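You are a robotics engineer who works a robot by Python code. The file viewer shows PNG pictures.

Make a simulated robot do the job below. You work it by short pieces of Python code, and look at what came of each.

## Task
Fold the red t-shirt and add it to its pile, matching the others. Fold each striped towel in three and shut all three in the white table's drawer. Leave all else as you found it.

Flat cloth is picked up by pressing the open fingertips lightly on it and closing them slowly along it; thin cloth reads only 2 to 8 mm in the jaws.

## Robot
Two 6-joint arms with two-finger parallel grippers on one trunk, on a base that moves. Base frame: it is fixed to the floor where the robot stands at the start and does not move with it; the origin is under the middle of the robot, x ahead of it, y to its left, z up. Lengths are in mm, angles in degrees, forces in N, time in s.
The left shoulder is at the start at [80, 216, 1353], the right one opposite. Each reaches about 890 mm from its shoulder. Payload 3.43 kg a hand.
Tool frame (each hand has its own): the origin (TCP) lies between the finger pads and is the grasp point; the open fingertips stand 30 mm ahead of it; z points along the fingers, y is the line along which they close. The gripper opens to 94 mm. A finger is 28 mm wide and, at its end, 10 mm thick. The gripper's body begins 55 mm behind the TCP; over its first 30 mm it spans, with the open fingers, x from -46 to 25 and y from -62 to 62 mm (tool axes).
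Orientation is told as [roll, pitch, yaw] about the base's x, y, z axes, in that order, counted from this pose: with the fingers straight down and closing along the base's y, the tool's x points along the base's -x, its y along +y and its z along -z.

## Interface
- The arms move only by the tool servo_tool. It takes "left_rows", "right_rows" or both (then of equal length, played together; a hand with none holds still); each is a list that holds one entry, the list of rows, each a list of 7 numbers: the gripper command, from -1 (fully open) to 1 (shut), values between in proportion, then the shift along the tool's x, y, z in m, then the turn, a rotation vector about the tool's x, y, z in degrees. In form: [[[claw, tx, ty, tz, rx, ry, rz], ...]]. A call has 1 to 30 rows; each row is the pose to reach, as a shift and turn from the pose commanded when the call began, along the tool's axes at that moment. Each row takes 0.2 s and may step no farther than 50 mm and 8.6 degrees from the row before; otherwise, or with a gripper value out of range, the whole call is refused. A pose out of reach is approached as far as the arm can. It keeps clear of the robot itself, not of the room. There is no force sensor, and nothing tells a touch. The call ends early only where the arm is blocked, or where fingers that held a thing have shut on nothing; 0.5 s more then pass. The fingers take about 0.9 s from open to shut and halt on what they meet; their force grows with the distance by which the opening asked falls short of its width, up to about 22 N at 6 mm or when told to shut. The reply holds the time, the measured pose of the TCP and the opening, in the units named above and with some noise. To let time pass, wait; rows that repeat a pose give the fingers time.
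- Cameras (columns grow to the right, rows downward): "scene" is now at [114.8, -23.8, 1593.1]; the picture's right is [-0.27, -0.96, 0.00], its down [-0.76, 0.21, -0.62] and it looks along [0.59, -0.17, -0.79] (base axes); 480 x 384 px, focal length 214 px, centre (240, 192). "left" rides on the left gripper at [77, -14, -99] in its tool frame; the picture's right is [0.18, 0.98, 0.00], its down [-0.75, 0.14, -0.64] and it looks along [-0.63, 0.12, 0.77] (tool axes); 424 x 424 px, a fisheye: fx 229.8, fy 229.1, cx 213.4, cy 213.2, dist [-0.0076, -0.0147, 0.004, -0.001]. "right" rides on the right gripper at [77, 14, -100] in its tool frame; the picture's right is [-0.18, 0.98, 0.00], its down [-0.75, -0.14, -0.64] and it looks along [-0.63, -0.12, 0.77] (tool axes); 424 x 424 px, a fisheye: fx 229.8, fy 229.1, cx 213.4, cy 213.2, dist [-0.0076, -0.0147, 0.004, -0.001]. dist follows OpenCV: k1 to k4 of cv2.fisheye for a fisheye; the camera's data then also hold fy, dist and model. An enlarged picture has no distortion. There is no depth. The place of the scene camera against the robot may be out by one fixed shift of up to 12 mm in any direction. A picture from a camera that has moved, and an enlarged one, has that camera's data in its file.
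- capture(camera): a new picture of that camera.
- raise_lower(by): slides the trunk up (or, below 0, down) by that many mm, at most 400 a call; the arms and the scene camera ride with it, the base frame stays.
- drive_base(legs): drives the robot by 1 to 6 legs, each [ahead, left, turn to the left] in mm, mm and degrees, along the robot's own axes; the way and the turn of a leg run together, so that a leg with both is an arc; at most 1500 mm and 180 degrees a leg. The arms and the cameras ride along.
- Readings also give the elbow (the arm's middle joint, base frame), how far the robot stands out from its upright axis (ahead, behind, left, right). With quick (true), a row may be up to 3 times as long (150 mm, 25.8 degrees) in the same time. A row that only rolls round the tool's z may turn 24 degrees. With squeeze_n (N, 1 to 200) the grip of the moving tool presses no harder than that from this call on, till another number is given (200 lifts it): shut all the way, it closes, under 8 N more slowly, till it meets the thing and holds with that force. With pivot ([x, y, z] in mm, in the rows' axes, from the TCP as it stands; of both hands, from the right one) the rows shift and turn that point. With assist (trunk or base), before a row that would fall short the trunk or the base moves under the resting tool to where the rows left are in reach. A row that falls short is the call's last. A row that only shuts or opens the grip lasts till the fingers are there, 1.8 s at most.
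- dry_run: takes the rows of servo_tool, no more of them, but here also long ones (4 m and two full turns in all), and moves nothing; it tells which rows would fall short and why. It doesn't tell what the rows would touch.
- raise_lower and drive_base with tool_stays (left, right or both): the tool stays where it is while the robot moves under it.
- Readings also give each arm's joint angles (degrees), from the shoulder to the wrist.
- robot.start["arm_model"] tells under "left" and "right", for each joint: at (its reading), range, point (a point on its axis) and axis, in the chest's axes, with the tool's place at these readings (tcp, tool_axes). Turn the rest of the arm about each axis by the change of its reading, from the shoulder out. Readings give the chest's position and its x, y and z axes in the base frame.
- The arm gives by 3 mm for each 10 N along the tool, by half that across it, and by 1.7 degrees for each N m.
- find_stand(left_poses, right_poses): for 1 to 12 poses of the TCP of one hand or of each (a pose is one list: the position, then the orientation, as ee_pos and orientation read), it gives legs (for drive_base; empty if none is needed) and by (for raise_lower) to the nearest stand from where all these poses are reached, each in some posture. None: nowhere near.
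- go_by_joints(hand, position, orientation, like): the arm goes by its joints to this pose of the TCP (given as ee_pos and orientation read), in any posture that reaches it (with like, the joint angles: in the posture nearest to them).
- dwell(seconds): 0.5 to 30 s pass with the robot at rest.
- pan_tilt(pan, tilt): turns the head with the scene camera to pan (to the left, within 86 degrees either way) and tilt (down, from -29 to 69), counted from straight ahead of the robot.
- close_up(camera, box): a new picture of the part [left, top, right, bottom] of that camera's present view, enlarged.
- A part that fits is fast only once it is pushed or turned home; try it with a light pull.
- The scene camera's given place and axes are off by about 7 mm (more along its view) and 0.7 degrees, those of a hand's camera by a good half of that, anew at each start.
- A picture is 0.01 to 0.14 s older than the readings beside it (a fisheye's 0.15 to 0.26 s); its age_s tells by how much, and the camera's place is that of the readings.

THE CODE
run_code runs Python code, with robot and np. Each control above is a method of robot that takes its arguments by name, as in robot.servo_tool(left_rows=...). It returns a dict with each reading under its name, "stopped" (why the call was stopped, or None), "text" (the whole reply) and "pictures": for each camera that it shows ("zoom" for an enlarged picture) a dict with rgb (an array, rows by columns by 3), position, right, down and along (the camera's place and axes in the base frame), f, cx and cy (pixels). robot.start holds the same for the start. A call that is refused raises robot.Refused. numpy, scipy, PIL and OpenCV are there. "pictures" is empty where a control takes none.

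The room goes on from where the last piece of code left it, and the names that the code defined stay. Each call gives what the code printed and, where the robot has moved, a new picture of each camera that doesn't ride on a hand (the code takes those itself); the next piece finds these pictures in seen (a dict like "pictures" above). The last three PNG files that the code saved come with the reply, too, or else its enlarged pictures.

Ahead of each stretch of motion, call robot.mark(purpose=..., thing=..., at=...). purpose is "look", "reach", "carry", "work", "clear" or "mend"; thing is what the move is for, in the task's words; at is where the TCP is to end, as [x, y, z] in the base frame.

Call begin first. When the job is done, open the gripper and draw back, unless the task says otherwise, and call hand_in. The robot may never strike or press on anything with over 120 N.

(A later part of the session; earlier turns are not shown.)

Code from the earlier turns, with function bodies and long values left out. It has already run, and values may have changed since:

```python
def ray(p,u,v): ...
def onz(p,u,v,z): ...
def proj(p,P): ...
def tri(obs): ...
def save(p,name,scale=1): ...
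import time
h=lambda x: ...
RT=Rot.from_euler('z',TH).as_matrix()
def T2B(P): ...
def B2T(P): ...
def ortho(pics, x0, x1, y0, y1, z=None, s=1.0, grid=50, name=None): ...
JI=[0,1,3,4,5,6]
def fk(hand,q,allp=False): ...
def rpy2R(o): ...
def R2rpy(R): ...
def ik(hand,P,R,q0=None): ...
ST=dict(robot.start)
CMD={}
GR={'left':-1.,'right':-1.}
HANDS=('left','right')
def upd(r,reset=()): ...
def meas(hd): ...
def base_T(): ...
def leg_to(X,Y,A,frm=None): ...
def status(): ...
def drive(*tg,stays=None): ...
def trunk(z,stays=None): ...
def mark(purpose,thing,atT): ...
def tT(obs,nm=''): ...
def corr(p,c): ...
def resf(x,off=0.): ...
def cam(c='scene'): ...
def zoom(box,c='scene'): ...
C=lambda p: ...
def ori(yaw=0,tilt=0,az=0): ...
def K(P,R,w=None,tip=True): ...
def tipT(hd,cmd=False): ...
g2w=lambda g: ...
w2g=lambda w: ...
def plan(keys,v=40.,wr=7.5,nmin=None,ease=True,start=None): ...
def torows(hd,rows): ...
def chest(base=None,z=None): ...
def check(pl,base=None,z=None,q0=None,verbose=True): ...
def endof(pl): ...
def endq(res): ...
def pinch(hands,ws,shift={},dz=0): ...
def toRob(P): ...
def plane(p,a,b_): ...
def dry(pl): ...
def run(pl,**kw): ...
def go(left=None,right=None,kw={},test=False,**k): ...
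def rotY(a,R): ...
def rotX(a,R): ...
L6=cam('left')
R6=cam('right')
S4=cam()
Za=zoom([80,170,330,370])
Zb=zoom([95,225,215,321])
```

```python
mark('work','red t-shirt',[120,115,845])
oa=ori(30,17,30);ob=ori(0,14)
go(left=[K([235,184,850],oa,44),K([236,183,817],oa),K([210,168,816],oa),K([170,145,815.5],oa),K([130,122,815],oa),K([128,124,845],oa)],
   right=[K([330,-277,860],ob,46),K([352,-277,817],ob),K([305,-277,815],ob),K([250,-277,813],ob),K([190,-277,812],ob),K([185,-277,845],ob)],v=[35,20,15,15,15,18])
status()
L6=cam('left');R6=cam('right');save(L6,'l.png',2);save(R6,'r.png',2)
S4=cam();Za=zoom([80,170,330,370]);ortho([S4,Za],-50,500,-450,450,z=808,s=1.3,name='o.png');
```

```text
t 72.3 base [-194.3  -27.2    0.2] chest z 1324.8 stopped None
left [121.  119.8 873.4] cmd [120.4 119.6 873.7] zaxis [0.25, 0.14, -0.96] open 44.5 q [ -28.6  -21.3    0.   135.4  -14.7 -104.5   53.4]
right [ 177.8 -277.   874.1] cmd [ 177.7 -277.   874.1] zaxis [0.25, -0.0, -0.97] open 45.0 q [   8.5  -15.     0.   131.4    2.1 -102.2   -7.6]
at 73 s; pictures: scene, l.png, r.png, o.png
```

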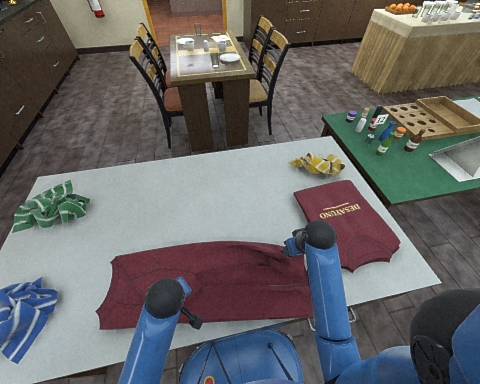

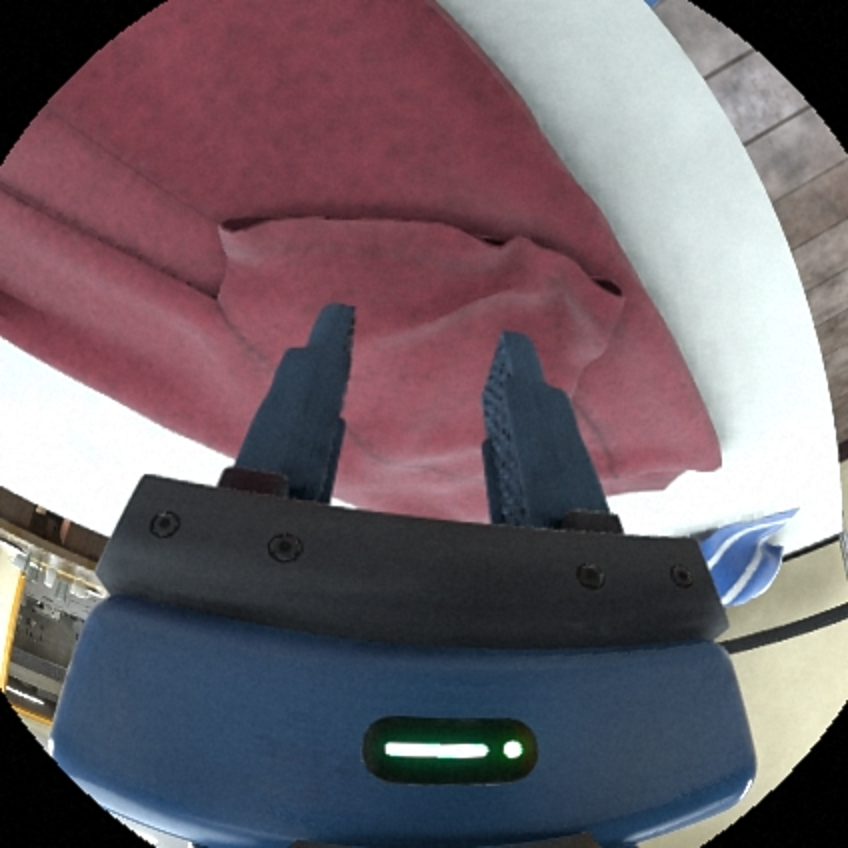

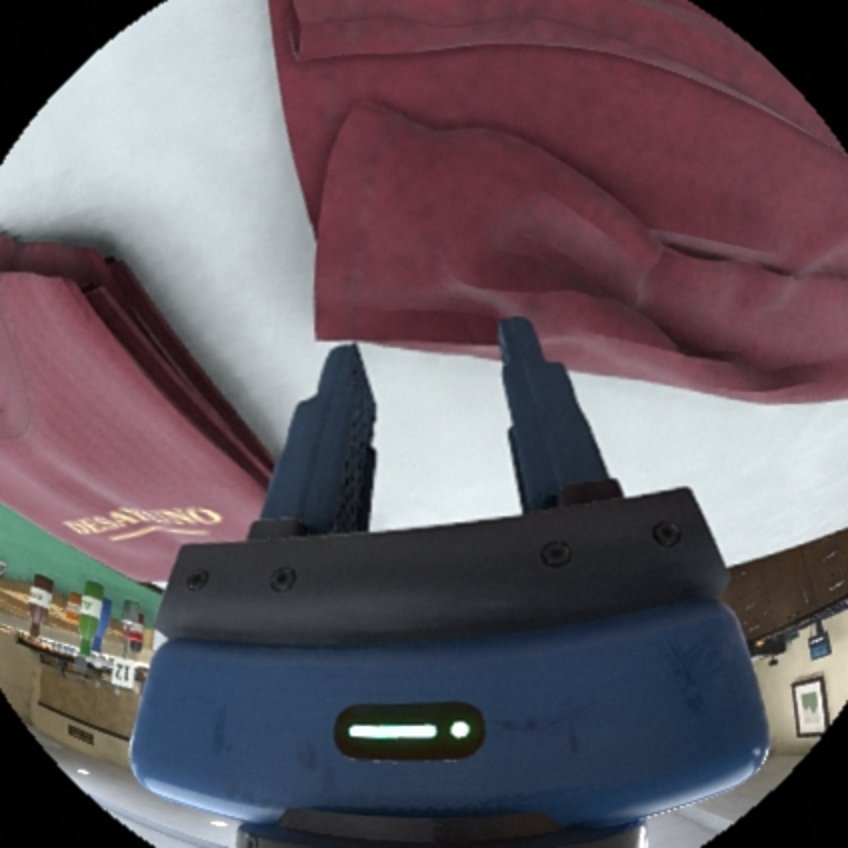

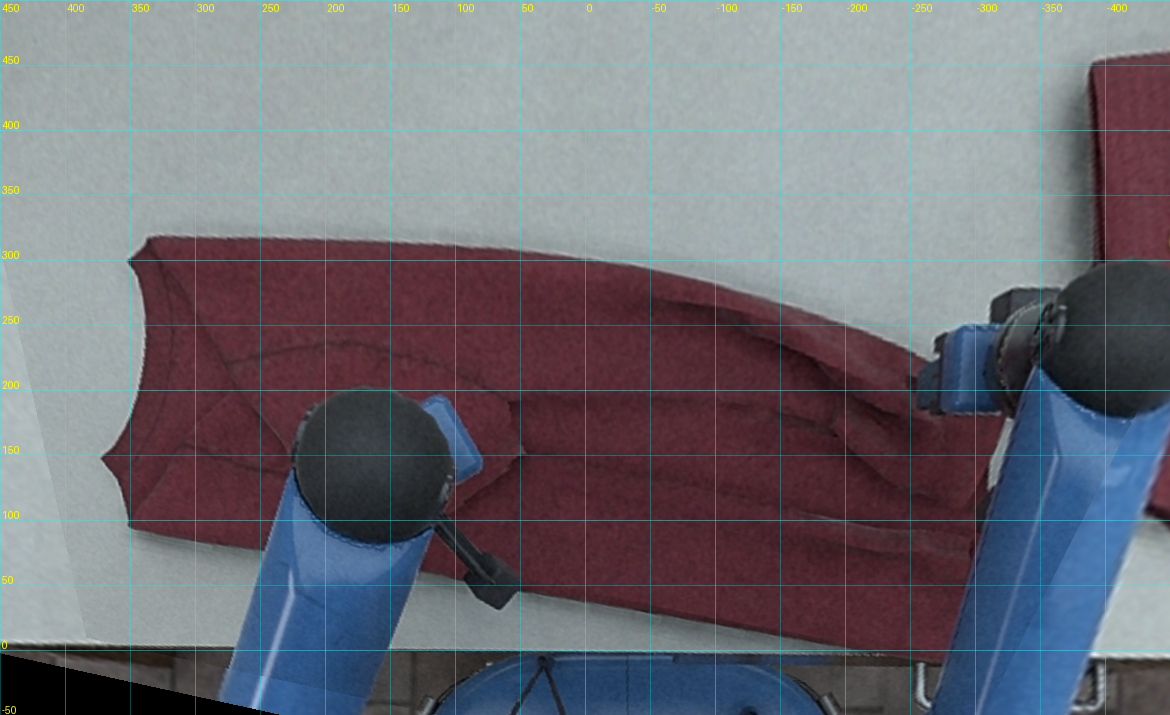

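```python
ortho([L6],0,330,-20,400,z=809,s=2.4,name='l.png');ortho([R6],-40,300,-380,-50,z=810,s=2.6,name='r.png')
Zb=zoom([205,225,335,329]);save(Zb,'a.png',2)
```

```text
at 73 s; pictures: l.png, r.png, a.png
```

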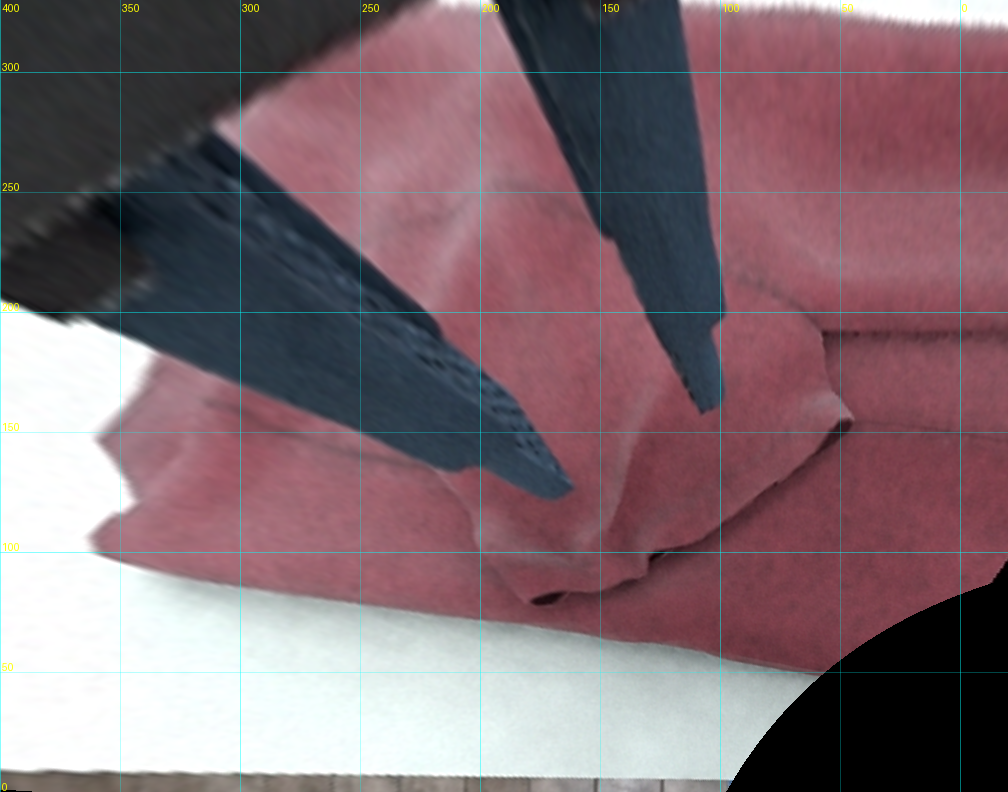

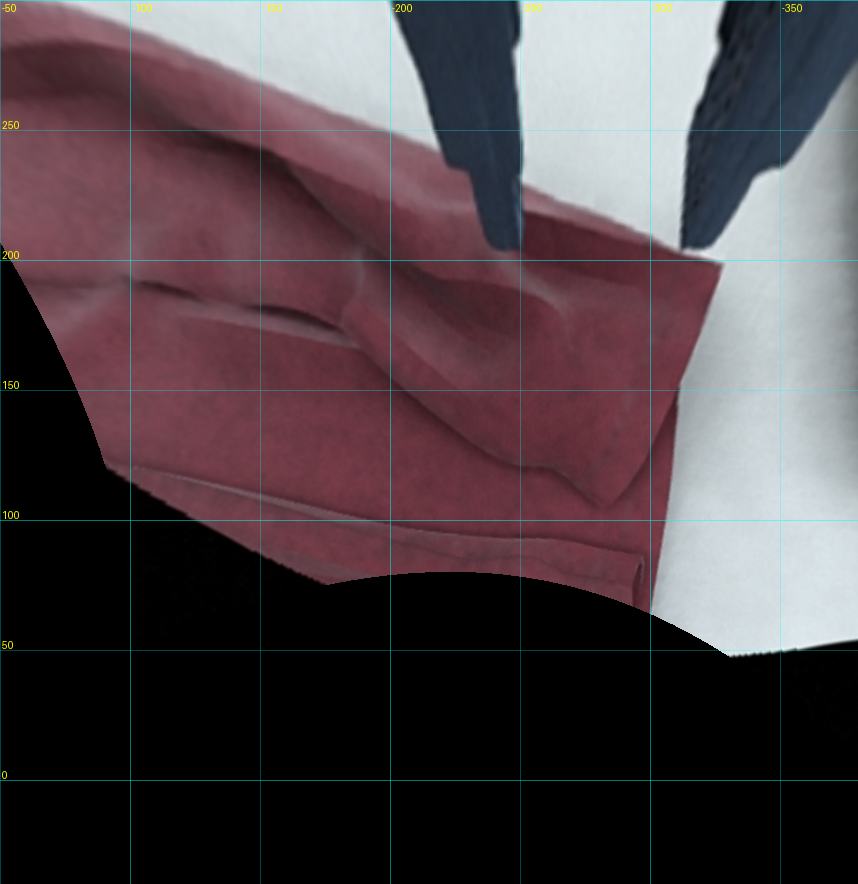

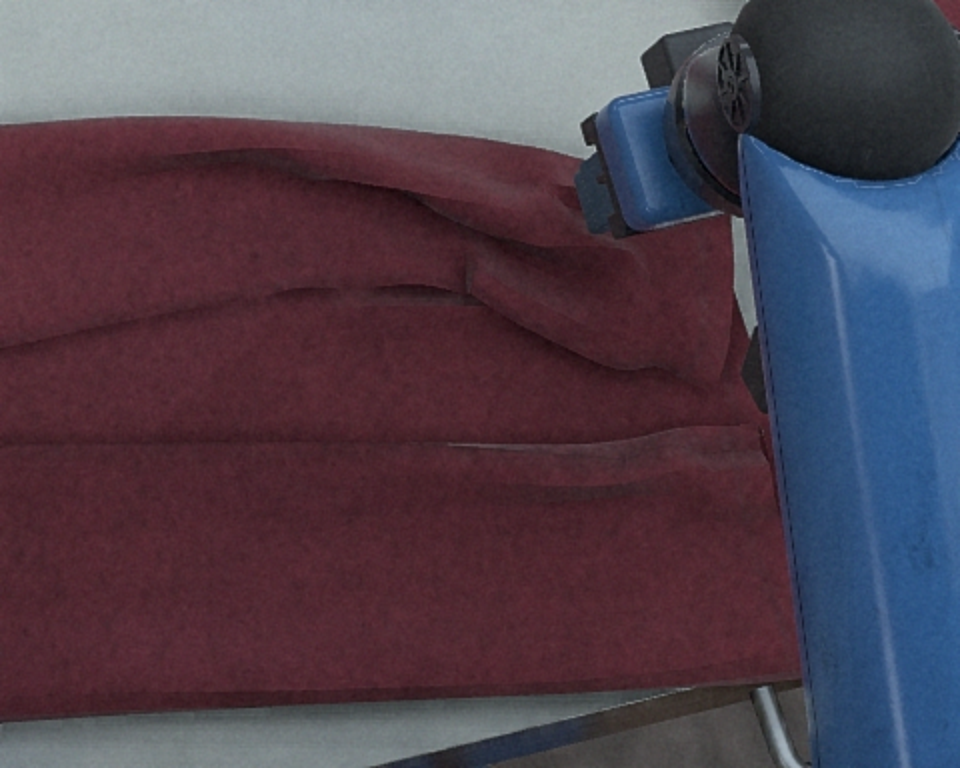

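```python
mark('mend','red t-shirt',[108,175,838])
oa=ori(30,15,30);ob=ori(-28,14,-28)
go(left=[K([114,178,825],oa,36),K([114,178,809],oa,36)],right=[K([143,-275,828],ob,36),K([143,-275,806.5],ob,36)],v=[25,6])
print(tipT('left'),tipT('left',1),tipT('right'),tipT('right',1))
L6=cam('left');R6=cam('right');save(L6,'l.png',2);save(R6,'r.png',2)
```

```text
[114.8 178.  809.9] [114. 178. 809.] [ 143.9 -275.1  807.6] [ 143.  -275.   806.5]
at 75 s; pictures: scene, l.png, r.png
```

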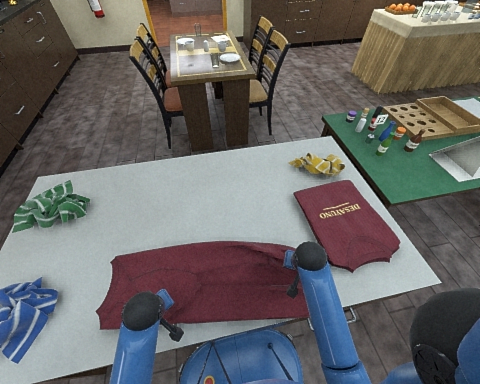

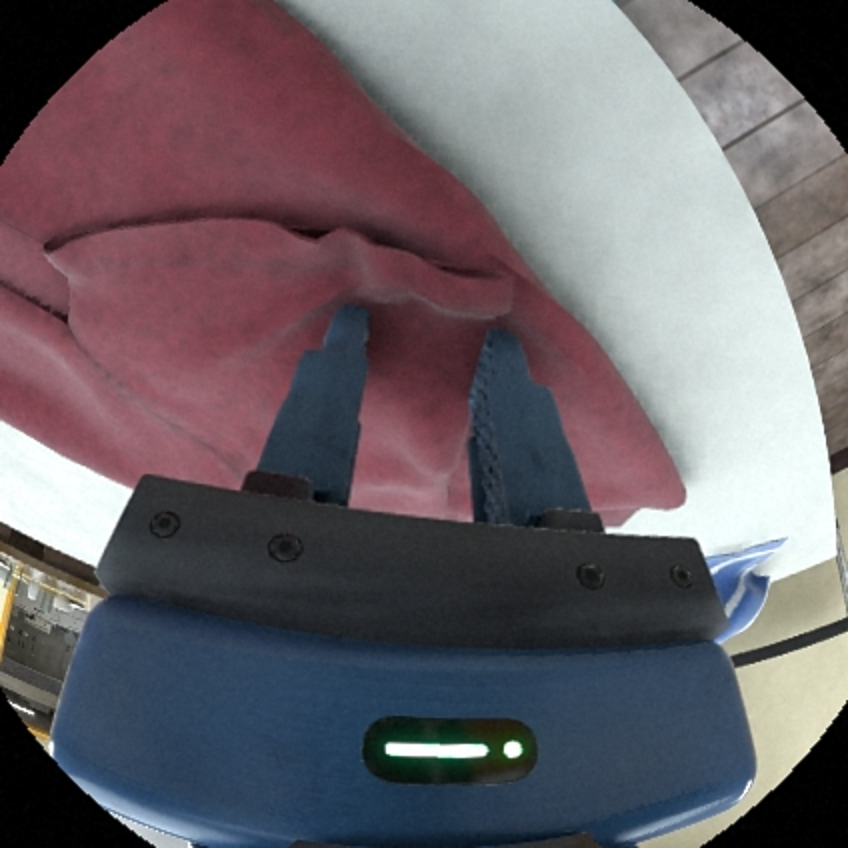

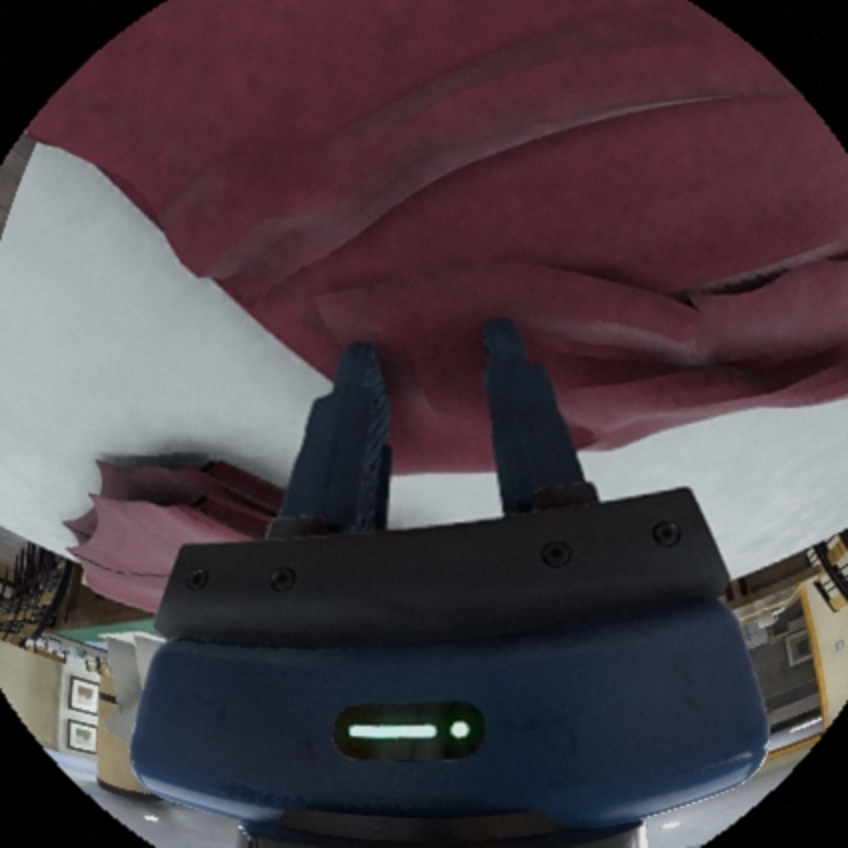

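```python
def pinch(hands,ws,shift={},dz=0.3):
    pl={}
    for hd in hands:
        P,R=CMD[hd];sv=RT@np.array(shift.get(hd,[0,0,0]),float);w0=g2w(GR[hd])
        pl[hd]=[(P+sv*(w0-w)/w0+np.array([0,0,dz*(w0-w)/w0]),R,w2g(w)) for w in ws]
    return run(pl)
pinch(HANDS,[30,24,18,12,6,0,0],shift={'left':[1,-2,0],'right':[1,2,0]},dz=0)
print(ST['left_opening'],ST['right_opening'])
go(left=[K([122,178,830],oa),K([150,178,875],ori(24,20,24))],right=[K([148,-274,822],ob),K([165,-274,850],ori(-22,14,-22))],v=18)
status()
L6=cam('left');R6=cam('right');save(L6,'l.png',2);save(R6,'r.png',2)
```

```text
3.8 6.2
t 84.8 base [-194.2  -27.3    0.2] chest z 1324.8 stopped None
left [141.4 173.5 902.8] cmd [140.6 173.8 903.2] zaxis [0.31, 0.14, -0.94] open 3.7 q [ -13.3  -21.6    0.   140.6  -12.1 -102.8   32.9]
right [ 159.  -271.2  878.9] cmd [ 158.3 -271.3  879.1] zaxis [0.22, -0.09, -0.97] open 4.2 q [   2.7  -17.5    0.   134.2   -5.1 -103.6   17.7]
at 85 s; pictures: scene, l.png, r.png
```

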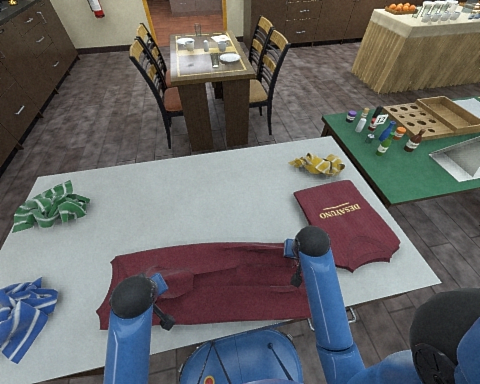

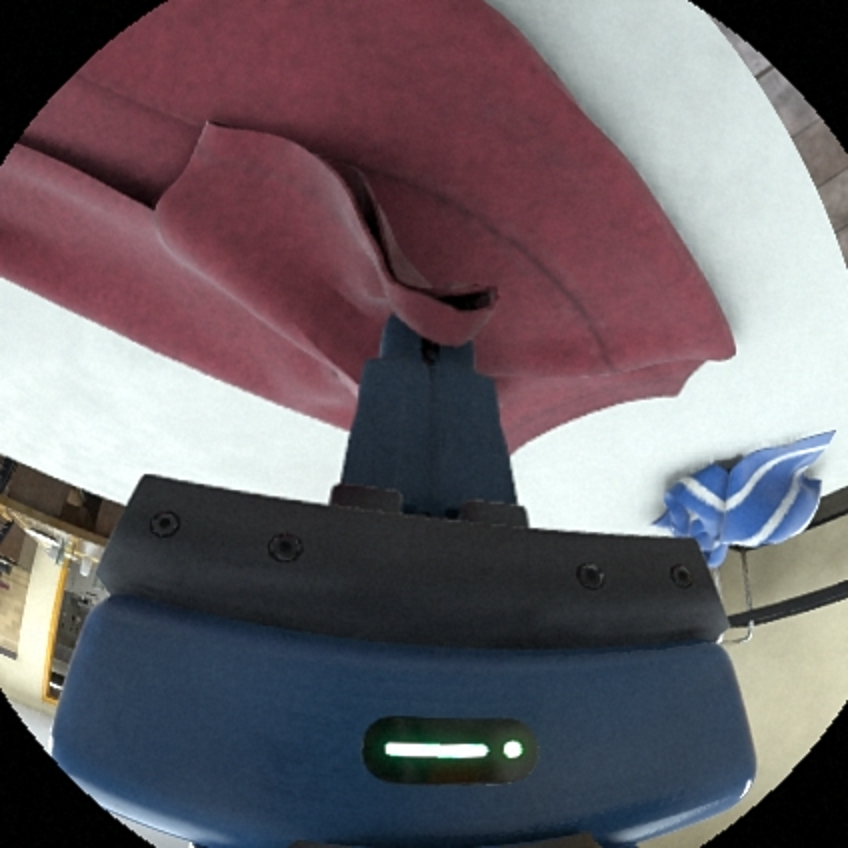

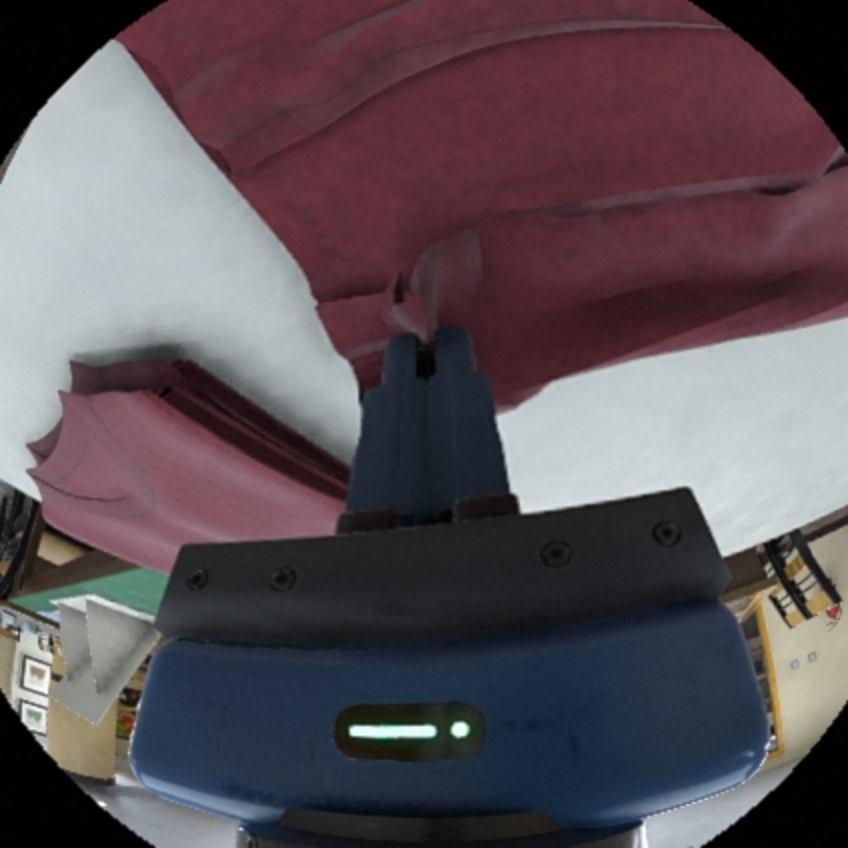

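```python
mark('mend','red t-shirt',[535,185,865])
go(left=[K([230,180,950],ori(15,26,15)),K([340,184,985],ori(5,24,5)),K([470,188,925],ori(0,20,0)),K([545,188,845],ori(0,20,0))],
   right=[K([215,-280,885],ori(-15,18,-15)),K([280,-286,890],ori(-8,12,-8)),K([350,-292,860],ori(0,5)),K([405,-294,825],ori(0,0))],v=26)
status()
L6=cam('left');R6=cam('right');save(L6,'l.png',2);save(R6,'r.png',2)
S4=cam();Za=zoom([80,170,330,370]);ortho([S4,Za],-50,600,-450,450,z=806,s=1.3,name='o.png');
```

```text
t 89.4 base [-194.3  -27.2    0.2] chest z 1324.8 stopped None
left [535.7 188.2 871.9] cmd [534.7 188.  873.2] zaxis [0.35, 0.0, -0.94] open 3.7 q [ -0.3  39.4   0.   56.6  -0.3 -75.7   0.5]
right [ 405.6 -293.9  854.8] cmd [ 405. -294.  855.] zaxis [0.0, 0.0, -1.0] open 4.2 q [   6.    28.1    0.    75.2    0.1 -103.4   -5.6]
at 90 s; pictures: scene, l.png, r.png, o.png
```

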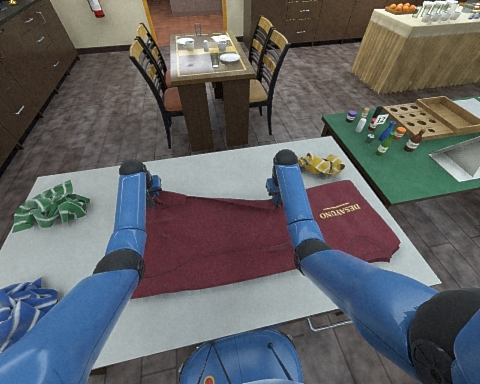

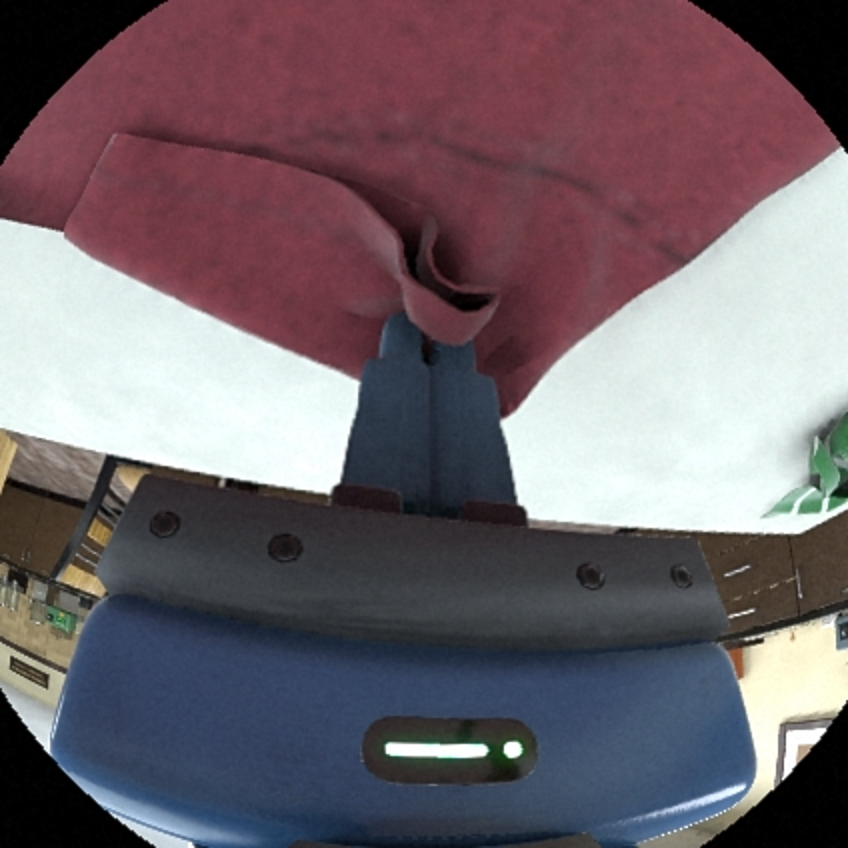

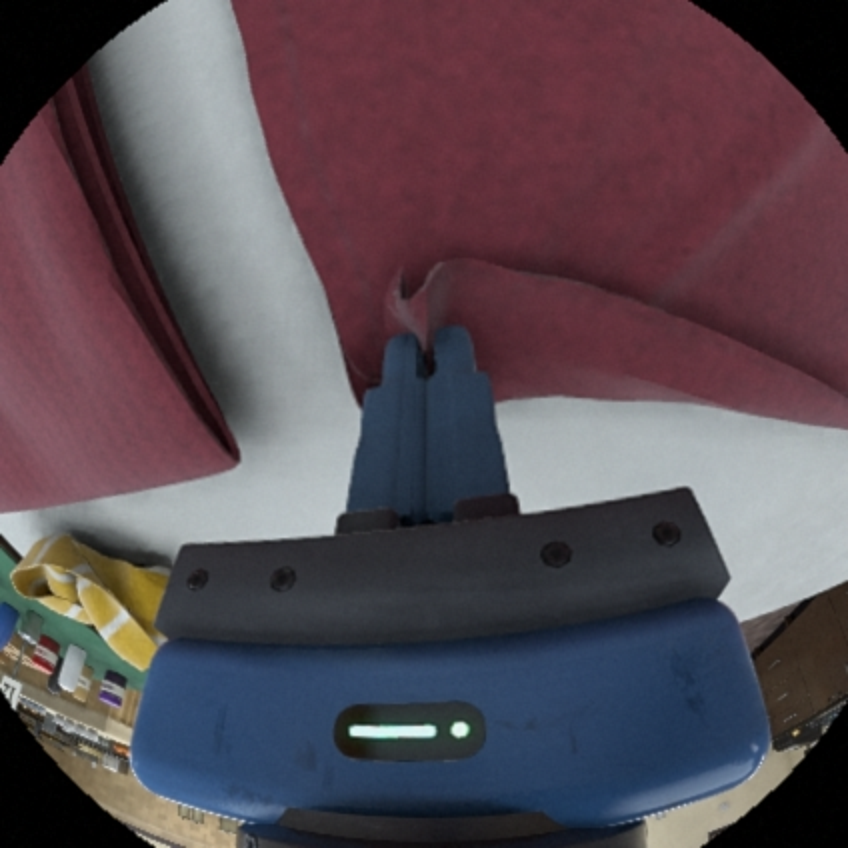

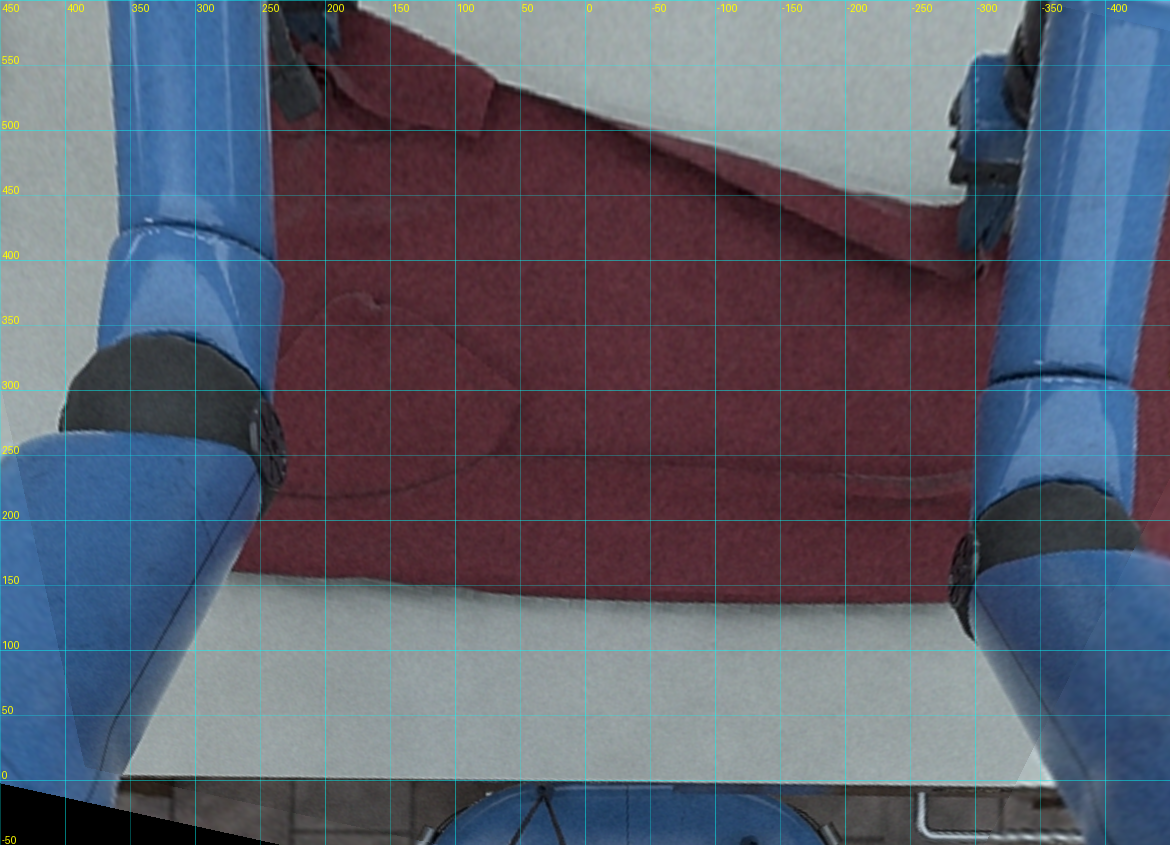

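```python
mark('work','red t-shirt',[245,183,848])
go(left=[K([505,188,915],ori(5,20,5)),K([425,188,965],ori(12,22,12)),K([320,188,905],ori(24,18,24)),K([256,188,822],ori(30,14,30))],
   right=[K([400,-295,842],ori(0,4)),K([385,-296,852],ori(0,8)),K([362,-297,840],ori(0,11)),K([346,-297,818],ori(-2,13,-2))],v=22)
status()
L6=cam('left');R6=cam('right');save(L6,'l.png',2);save(R6,'r.png',2)
S4=cam();Za=zoom([80,170,330,370]);ortho([S4,Za],0,550,-450,450,z=808,s=1.3,name='o.png');
```

```text
t 94.1 base [-194.3  -27.2    0.2] chest z 1324.9 stopped None
left [250.7 184.2 850.4] cmd [249.7 184.4 851.1] zaxis [0.21, 0.12, -0.97] open 3.7 q [  -5.7   -3.4    0.   116.2   -8.5 -101.    32.9]
right [ 340.3 -296.5  846.9] cmd [ 339.3 -296.8  847.2] zaxis [0.22, -0.01, -0.98] open 4.2 q [  7.5  10.1   0.   99.7   1.  -97.1  -5.2]
at 94 s; pictures: scene, l.png, r.png, o.png
```

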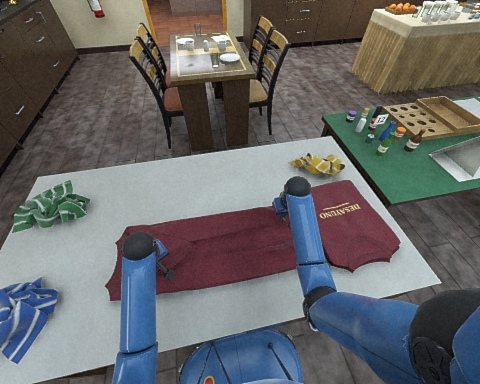

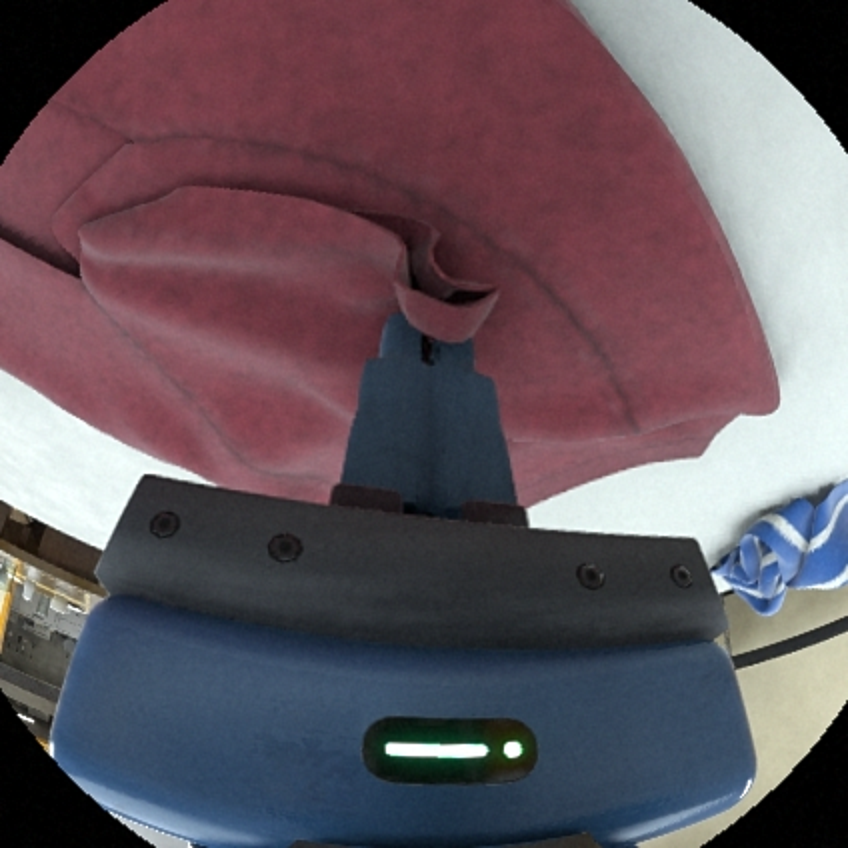

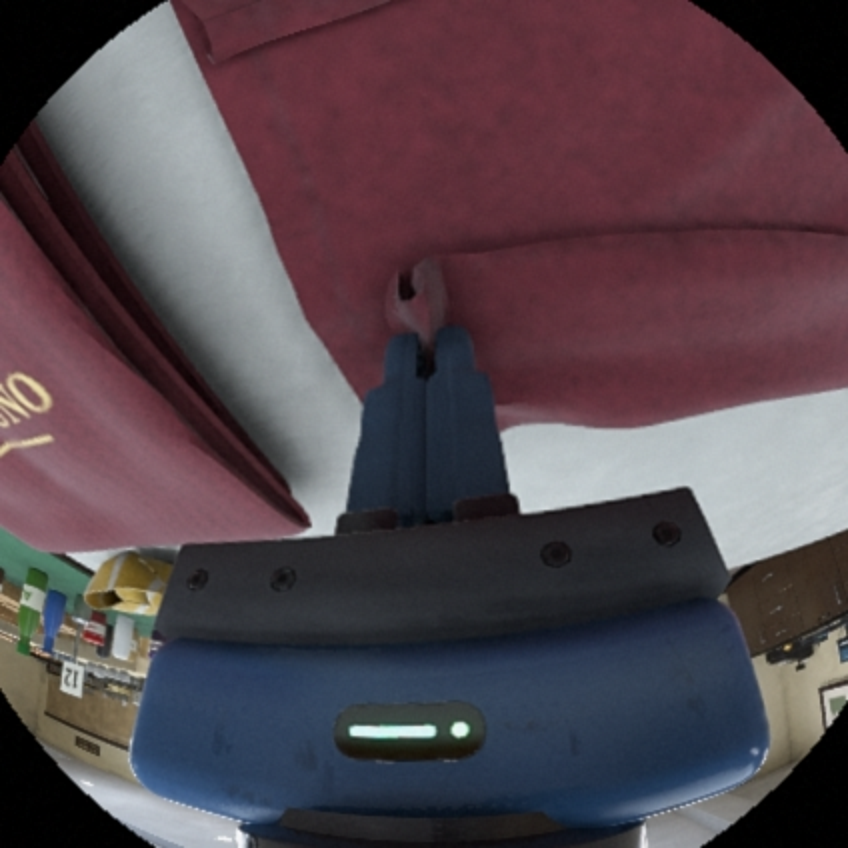

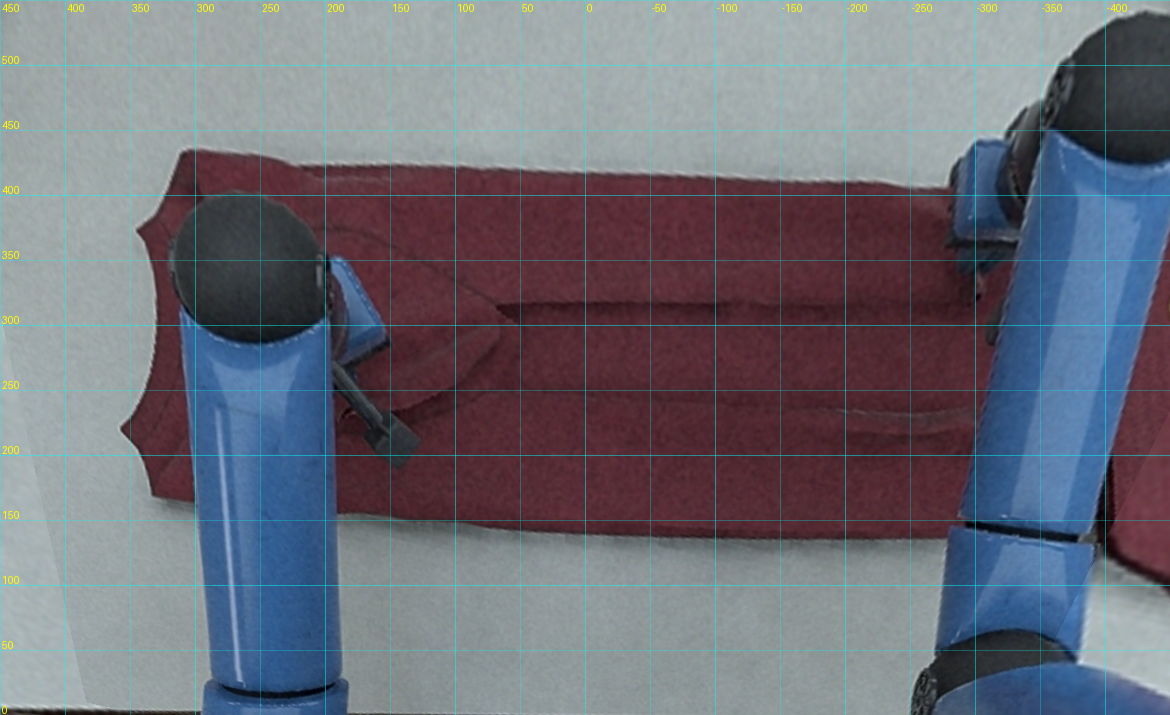

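```python
mark('clear','red t-shirt',[250,170,915])
go(left=[K([256,188,820],ori(30,14,30),38),K([254,185,885],ori(30,14,30),44)],right=[K([346,-297,816],ori(-2,13,-2),38),K([346,-297,885],ori(-2,13,-2),44)],nmin=[4,2],v=25)
status()
L6=cam('left');R6=cam('right');save(L6,'l.png',2);ortho([R6],200,480,-420,-150,z=806,s=2.6,name='r.png')
S4=cam();Za=zoom([80,170,330,370]);ortho([S4,Za],0,550,-450,450,z=808,s=1.3,name='o.png');
```

```text
t 96.3 base [-194.2  -27.3    0.2] chest z 1324.8 stopped None
left [249.  181.2 913.9] cmd [247.7 181.4 914.1] zaxis [0.21, 0.13, -0.97] open 42.7 q [  -6.3    0.3    0.   124.4   -9.2 -113.    31.9]
right [ 340.1 -296.2  913.8] cmd [ 339.3 -296.8  914.2] zaxis [0.22, -0.01, -0.98] open 43.0 q [   7.4   13.5    0.   107.8    1.  -108.5   -4.9]
at 96 s; pictures: scene, l.png, r.png, o.png
```

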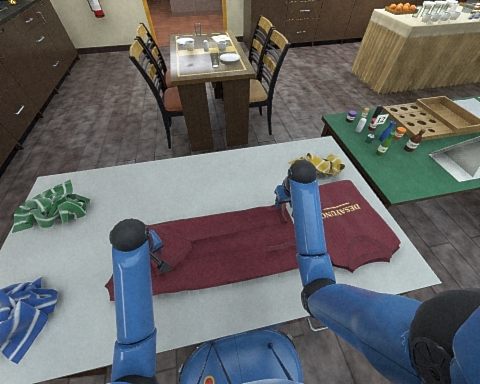

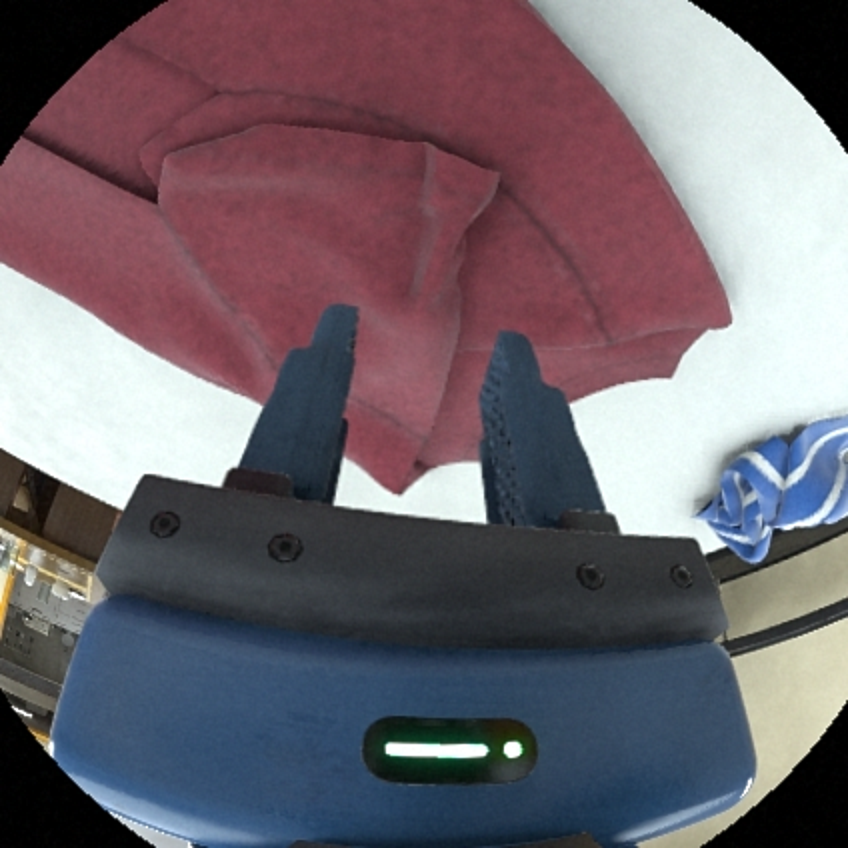

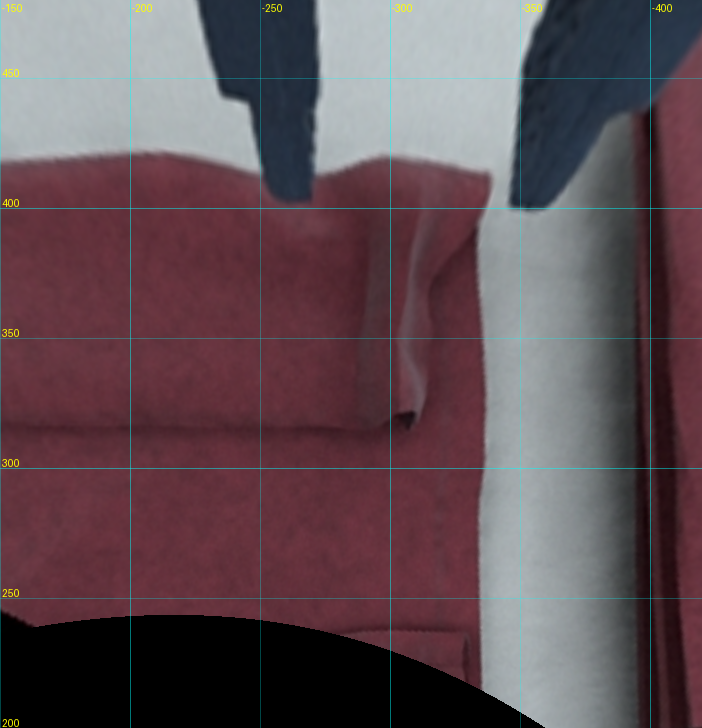

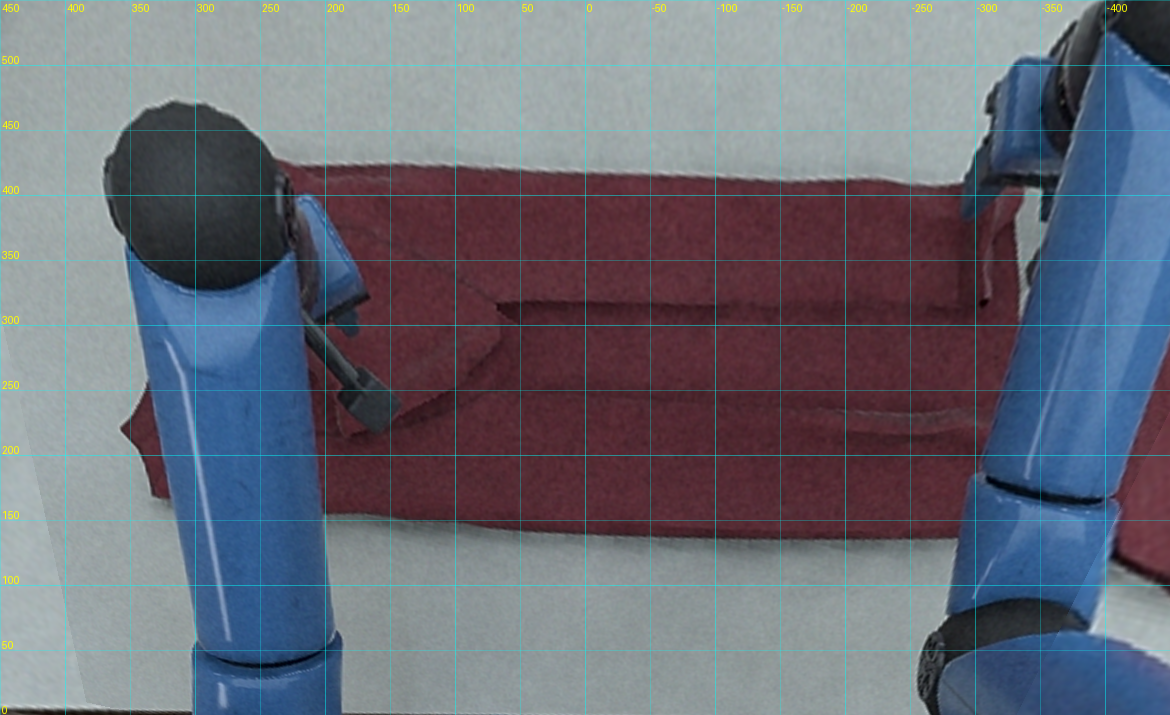

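```python
def segd(a,b,c,d,n=9):
    t=np.linspace(0,1,n)[:,None];P=a+(b-a)*t;v=d-c;s=np.clip((P-c)@v/max(v@v,1e-9),0,1)[:,None]
    return np.linalg.norm(P-(c+s*v),axis=1).min()
def caps(hd,q):
    P,R,pts=fk(hd,q,True);sy=-14 if hd=='left' else 14
    T=lambda x,y,z:P+R@np.array([x,y,z],float)
    return [(pts[1],pts[3],62),(pts[3],pts[4],55),(pts[4],pts[5],45),(pts[5],T(0,0,-120),45),(T(-10,-35,-85),T(-10,35,-85),42),(T(77,sy,-99),T(40,sy,-130),22),(T(0,0,-50),T(0,0,20),22)]
def bodycaps(zc):
    a=lambda x,y,z:np.array([x,y,z-zc],float)
    return [(a(-120,-30,300),a(-120,-30,1500),70),(a(-120,30,300),a(-120,30,1500),70),(a(20,-70,zc-20),a(20,70,zc-20),100),(a(216,110,278),a(40,100,1200),8),(a(216,110,278),a(80,0,1200),8),(a(150,-165,278),a(-90,-167,1200),8)]
def clear2(ql,qr,zc):
    A=caps('left',ql);B=caps('right',qr)
    d=min(segd(a[0],a[1],b[0],b[1])-a[2]-b[2] for a in A for b in B)
    bc=bodycaps(zc)
    db=min(segd(a[0],a[1],b[0],b[1])-a[2]-b[2] for X in (A,B) for a in X[1:] for b in bc)
    return d,db
def seed(hd,P,R):
    W=P-205*R[:,2];sy=215.6 if hd=='left' else -215.6;az=np.degrees(np.arctan2(W[1]-sy,W[0]-80))
    yaw=np.degrees(np.arctan2(-R[1,0],-R[0,0])) if abs(R[2,0])<.95 else np.degrees(np.arctan2(R[1,2],R[0,2]))
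    rel=(yaw-az+180)%360-180
    return np.array([az if hd=='left' else -az,10,0,95,0,-85,np.clip(rel,-170,170)])
def evalkeys(keys,base,z,verbose=False):
    c,Rc=chest(base,z);out=[];q={}
    for i in range(len(keys['left'])):
        e=0
        for hd in HANDS:
            P=Rc.T@(keys[hd][i][0]-c);R=Rc.T@keys[hd][i][1]
            q[hd],ee=ik(hd,P,R,q.get(hd,seed(hd,P,R)))
            if ee>1:
                q2,e2=ik(hd,P,R,seed(hd,P,R))
                if e2<ee: q[hd],ee=q2,e2
            e=max(e,ee)
        d,db=clear2(q['left'],q['right'],z)
        mg=min(min(115-abs(q[hd][5]),(q[hd][3]-15)/2,147-q[hd][3],172-abs(q[hd][6])) for hd in HANDS)
        out.append((e,d,db,mg))
        if verbose: print(i,'err %.1f arms %.0f body %.0f margin %.0f'%out[-1],q['left'][JI],q['right'][JI])
    return np.array(out)
def oS(t,yaw=90): return rotX(t,ori(yaw))
def pair(Y,z,t,xn=180,xf=368): return K([xn,Y,z],oS(t)),K([xf,Y,z],oS(t))
def mk(ps): return {'left':[p[0] for p in ps],'right':[p[1] for p in ps]}
ka=mk([pair(-312,808,30,158,390),pair(-230,950,25),pair(-90,1080,10)])
best=[]
t0=time.time()
for A in(0,15,30):
  for Yb in(-480,-400,-320,-240):
    for z in(1350,1430,1500):
        o=evalkeys(ka,(-225,Yb,A),z)
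        if o[:,0].max()<1: best.append((A,Yb,z,*o[:,1:].min(0)))
print(time.time()-t0);print(np.array(best))
```

```text
4.173329591751099
[]
at 96 s; pictures: none, as the robot has not moved
```

```python
for b,z in(((-225,-400,20),1430),((-225,-320,20),1430),((-225,-320,0),1430)):
    print(b,z);evalkeys(ka,b,z,True)
```

```text
(-225, -400, 20) 1430
0 err 0.0 arms -15 body 40 margin 17 [-54.2  19.2  61.3 -24.7 -97.7 124.6] [  2.6  25.1  52.2  30.5 -70.3 -81.3]
1 err 7.9 arms 13 body 47 margin 0 [ -41.6   12.9   97.1  -26.5 -115.   100.8] [ -9.   25.8  78.5  21.7 -91.5 -58. ]
2 err 58.7 arms 53 body 78 margin 0 [ -15.4   10.   123.7  -14.5 -115.    75.6] [ -25.    54.1   54.1    7.2 -101.   -43.2]
(-225, -320, 20) 1430
0 err 0.0 arms -46 body 31 margin 14 [-61.6  30.7  42.7 -22.  -94.1 134.1] [ 12.   21.2  58.3  30.6 -76.9 -88.4]
1 err 13.7 arms -7 body 47 margin 0 [ -50.8   17.8   89.7  -24.9 -115.   110.9] [ -0.5  20.3  87.2  23.5 -97.5 -64.4]
2 err 64.6 arms 19 body 58 margin 0 [ -26.8    8.9  124.6  -15.  -115.    86.6] [ -19.4   43.7   74.4    8.3 -111.6  -47.1]
(-225, -320, 0) 1430
0 err 2.8 arms 27 body 47 margin -1 [ -47.    15.9   66.1  -20.6 -104.1  135.9] [-11.3  46.5  12.5  35.2 -57.4 -97.5]
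1 err 30.2 arms -3 body 39 margin 0 [ -35.     3.4  107.7  -25.1 -115.   113.2] [-21.9  34.1  64.8  23.1 -89.  -66.5]
2 err 69.3 arms 62 body 52 margin 0 [  -5.5   -4.8  140.   -14.4 -115.    85.3] [-38.3  61.   40.1   7.9 -94.8 -50.7]
at 96 s; pictures: none, as the robot has not moved
```

```python
def oS(t,u=0,yaw=90): return rotY(u,rotX(t,ori(yaw)))
def pair(Y,z,t,u=0,xn=180,xf=368,dy=0): return K([xn,Y,z],oS(t,u)),K([xf,Y+dy,z],oS(t,u))
def search(keys,Xs,Ys,As,Zs,top=12):
    best=[]
    for X in Xs:
     for A in As:
      for Yb in Ys:
        for z in Zs:
            o=evalkeys(keys,(X,Yb,A),z)
            if o[:,0].max()<1: m=o[:,1:].min(0);best.append((X,Yb,A,z,*m,min(m[0],m[1],m[2]*5)))
    best.sort(key=lambda b:-b[-1]);print(np.array(best[:top]))
ka=mk([pair(-312,808,28,0,158,390),pair(-230,950,28,20),pair(-110,1080,25,40)])
search(ka,[-225],[-560,-500,-440,-380,-320],[0,10,20,30,45],[1350,1430,1500])
kb=mk([pair(100,1080,20,40,205,392),pair(230,950,5,18,208,396),pair(315,825,-10,0,210,398,-12),pair(312,815,-10,0,190,414,-18)])
search(kb,[-225],[0,80,160,240,320],[0,10,20,30,45],[1350,1430,1500])
```

```text
[[-225.  -560.    30.  1430.    26.8   43.    11.5   26.8]
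 [-225.  -560.    20.  1350.    20.7   31.6    8.3   20.7]
 [-225.  -500.    20.  1430.    19.9   37.9    8.8   19.9]
 [-225.  -560.    45.  1430.    19.2   42.9   20.    19.2]
 [-225.  -440.    30.  1500.    17.9   33.7    7.7   17.9]
 [-225.  -500.    30.  1430.    15.5   33.5   18.5   15.5]
 [-225.  -560.    30.  1350.    15.3   29.3   11.6   15.3]
 [-225.  -560.    45.  1350.     9.1   30.    15.9    9.1]
 [-225.  -500.    20.  1350.     8.    23.1    4.9    8. ]
 [-225.  -500.    30.  1350.     4.8   23.4    8.4    4.8]
 [-225.  -440.    20.  1430.     3.7   31.8   11.     3.7]
 [-225.  -380.    10.  1430.    -1.8   30.3    5.9   -1.8]]
[[-225.     0.    45.  1350.   -25.7  -22.9    4.6  -25.7]
 [-225.    80.    30.  1350.   -37.4  -22.9    0.9  -37.4]]
at 96 s; pictures: none, as the robot has not moved
```

```python
for t in(0,-10):
    kb=mk([pair(312,812,t,0,190,414,-18)])
    print(t);search(kb,[-195],[-240,-160,-80,0,80,160,240,320],[0,15,30,45,60,75],[1280,1350,1430,1500],top=8)
```

```text
0
[[-195.   -80.    60.  1350.    71.   126.2   17.2   71. ]
 [-195.     0.    45.  1350.    70.2   87.9   15.2   70.2]
 [-195.    80.    45.  1430.    61.2   77.9   20.6   61.2]
 [-195.  -160.    60.  1280.    71.   165.7   12.    59.8]
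 [-195.     0.    60.  1430.    71.   108.9   10.6   53.1]
 [-195.   -80.    60.  1280.    52.6  112.9   11.8   52.6]
 [-195.    80.    30.  1350.    60.8   48.9   10.3   48.9]
 [-195.   160.    30.  1430.    45.3   47.3   18.9   45.3]]
-10
[[-195.    80.    45.  1430.    71.    93.    14.6   71. ]
 [-195.     0.    45.  1350.    71.   105.1   12.9   64.6]
 [-195.   160.    45.  1500.    64.4   87.    12.3   61.5]
 [-195.   -80.    60.  1350.    71.   157.    11.2   56.1]
 [-195.   160.    30.  1430.    62.2   53.9   12.9   53.9]
 [-195.    80.    60.  1430.    51.4   87.    12.4   51.4]
 [-195.    80.    30.  1350.    67.5   58.8   10.2   50.9]
 [-195.   -80.    60.  1280.    52.9  138.1   10.1   50.6]]
at 96 s; pictures: none, as the robot has not moved
```

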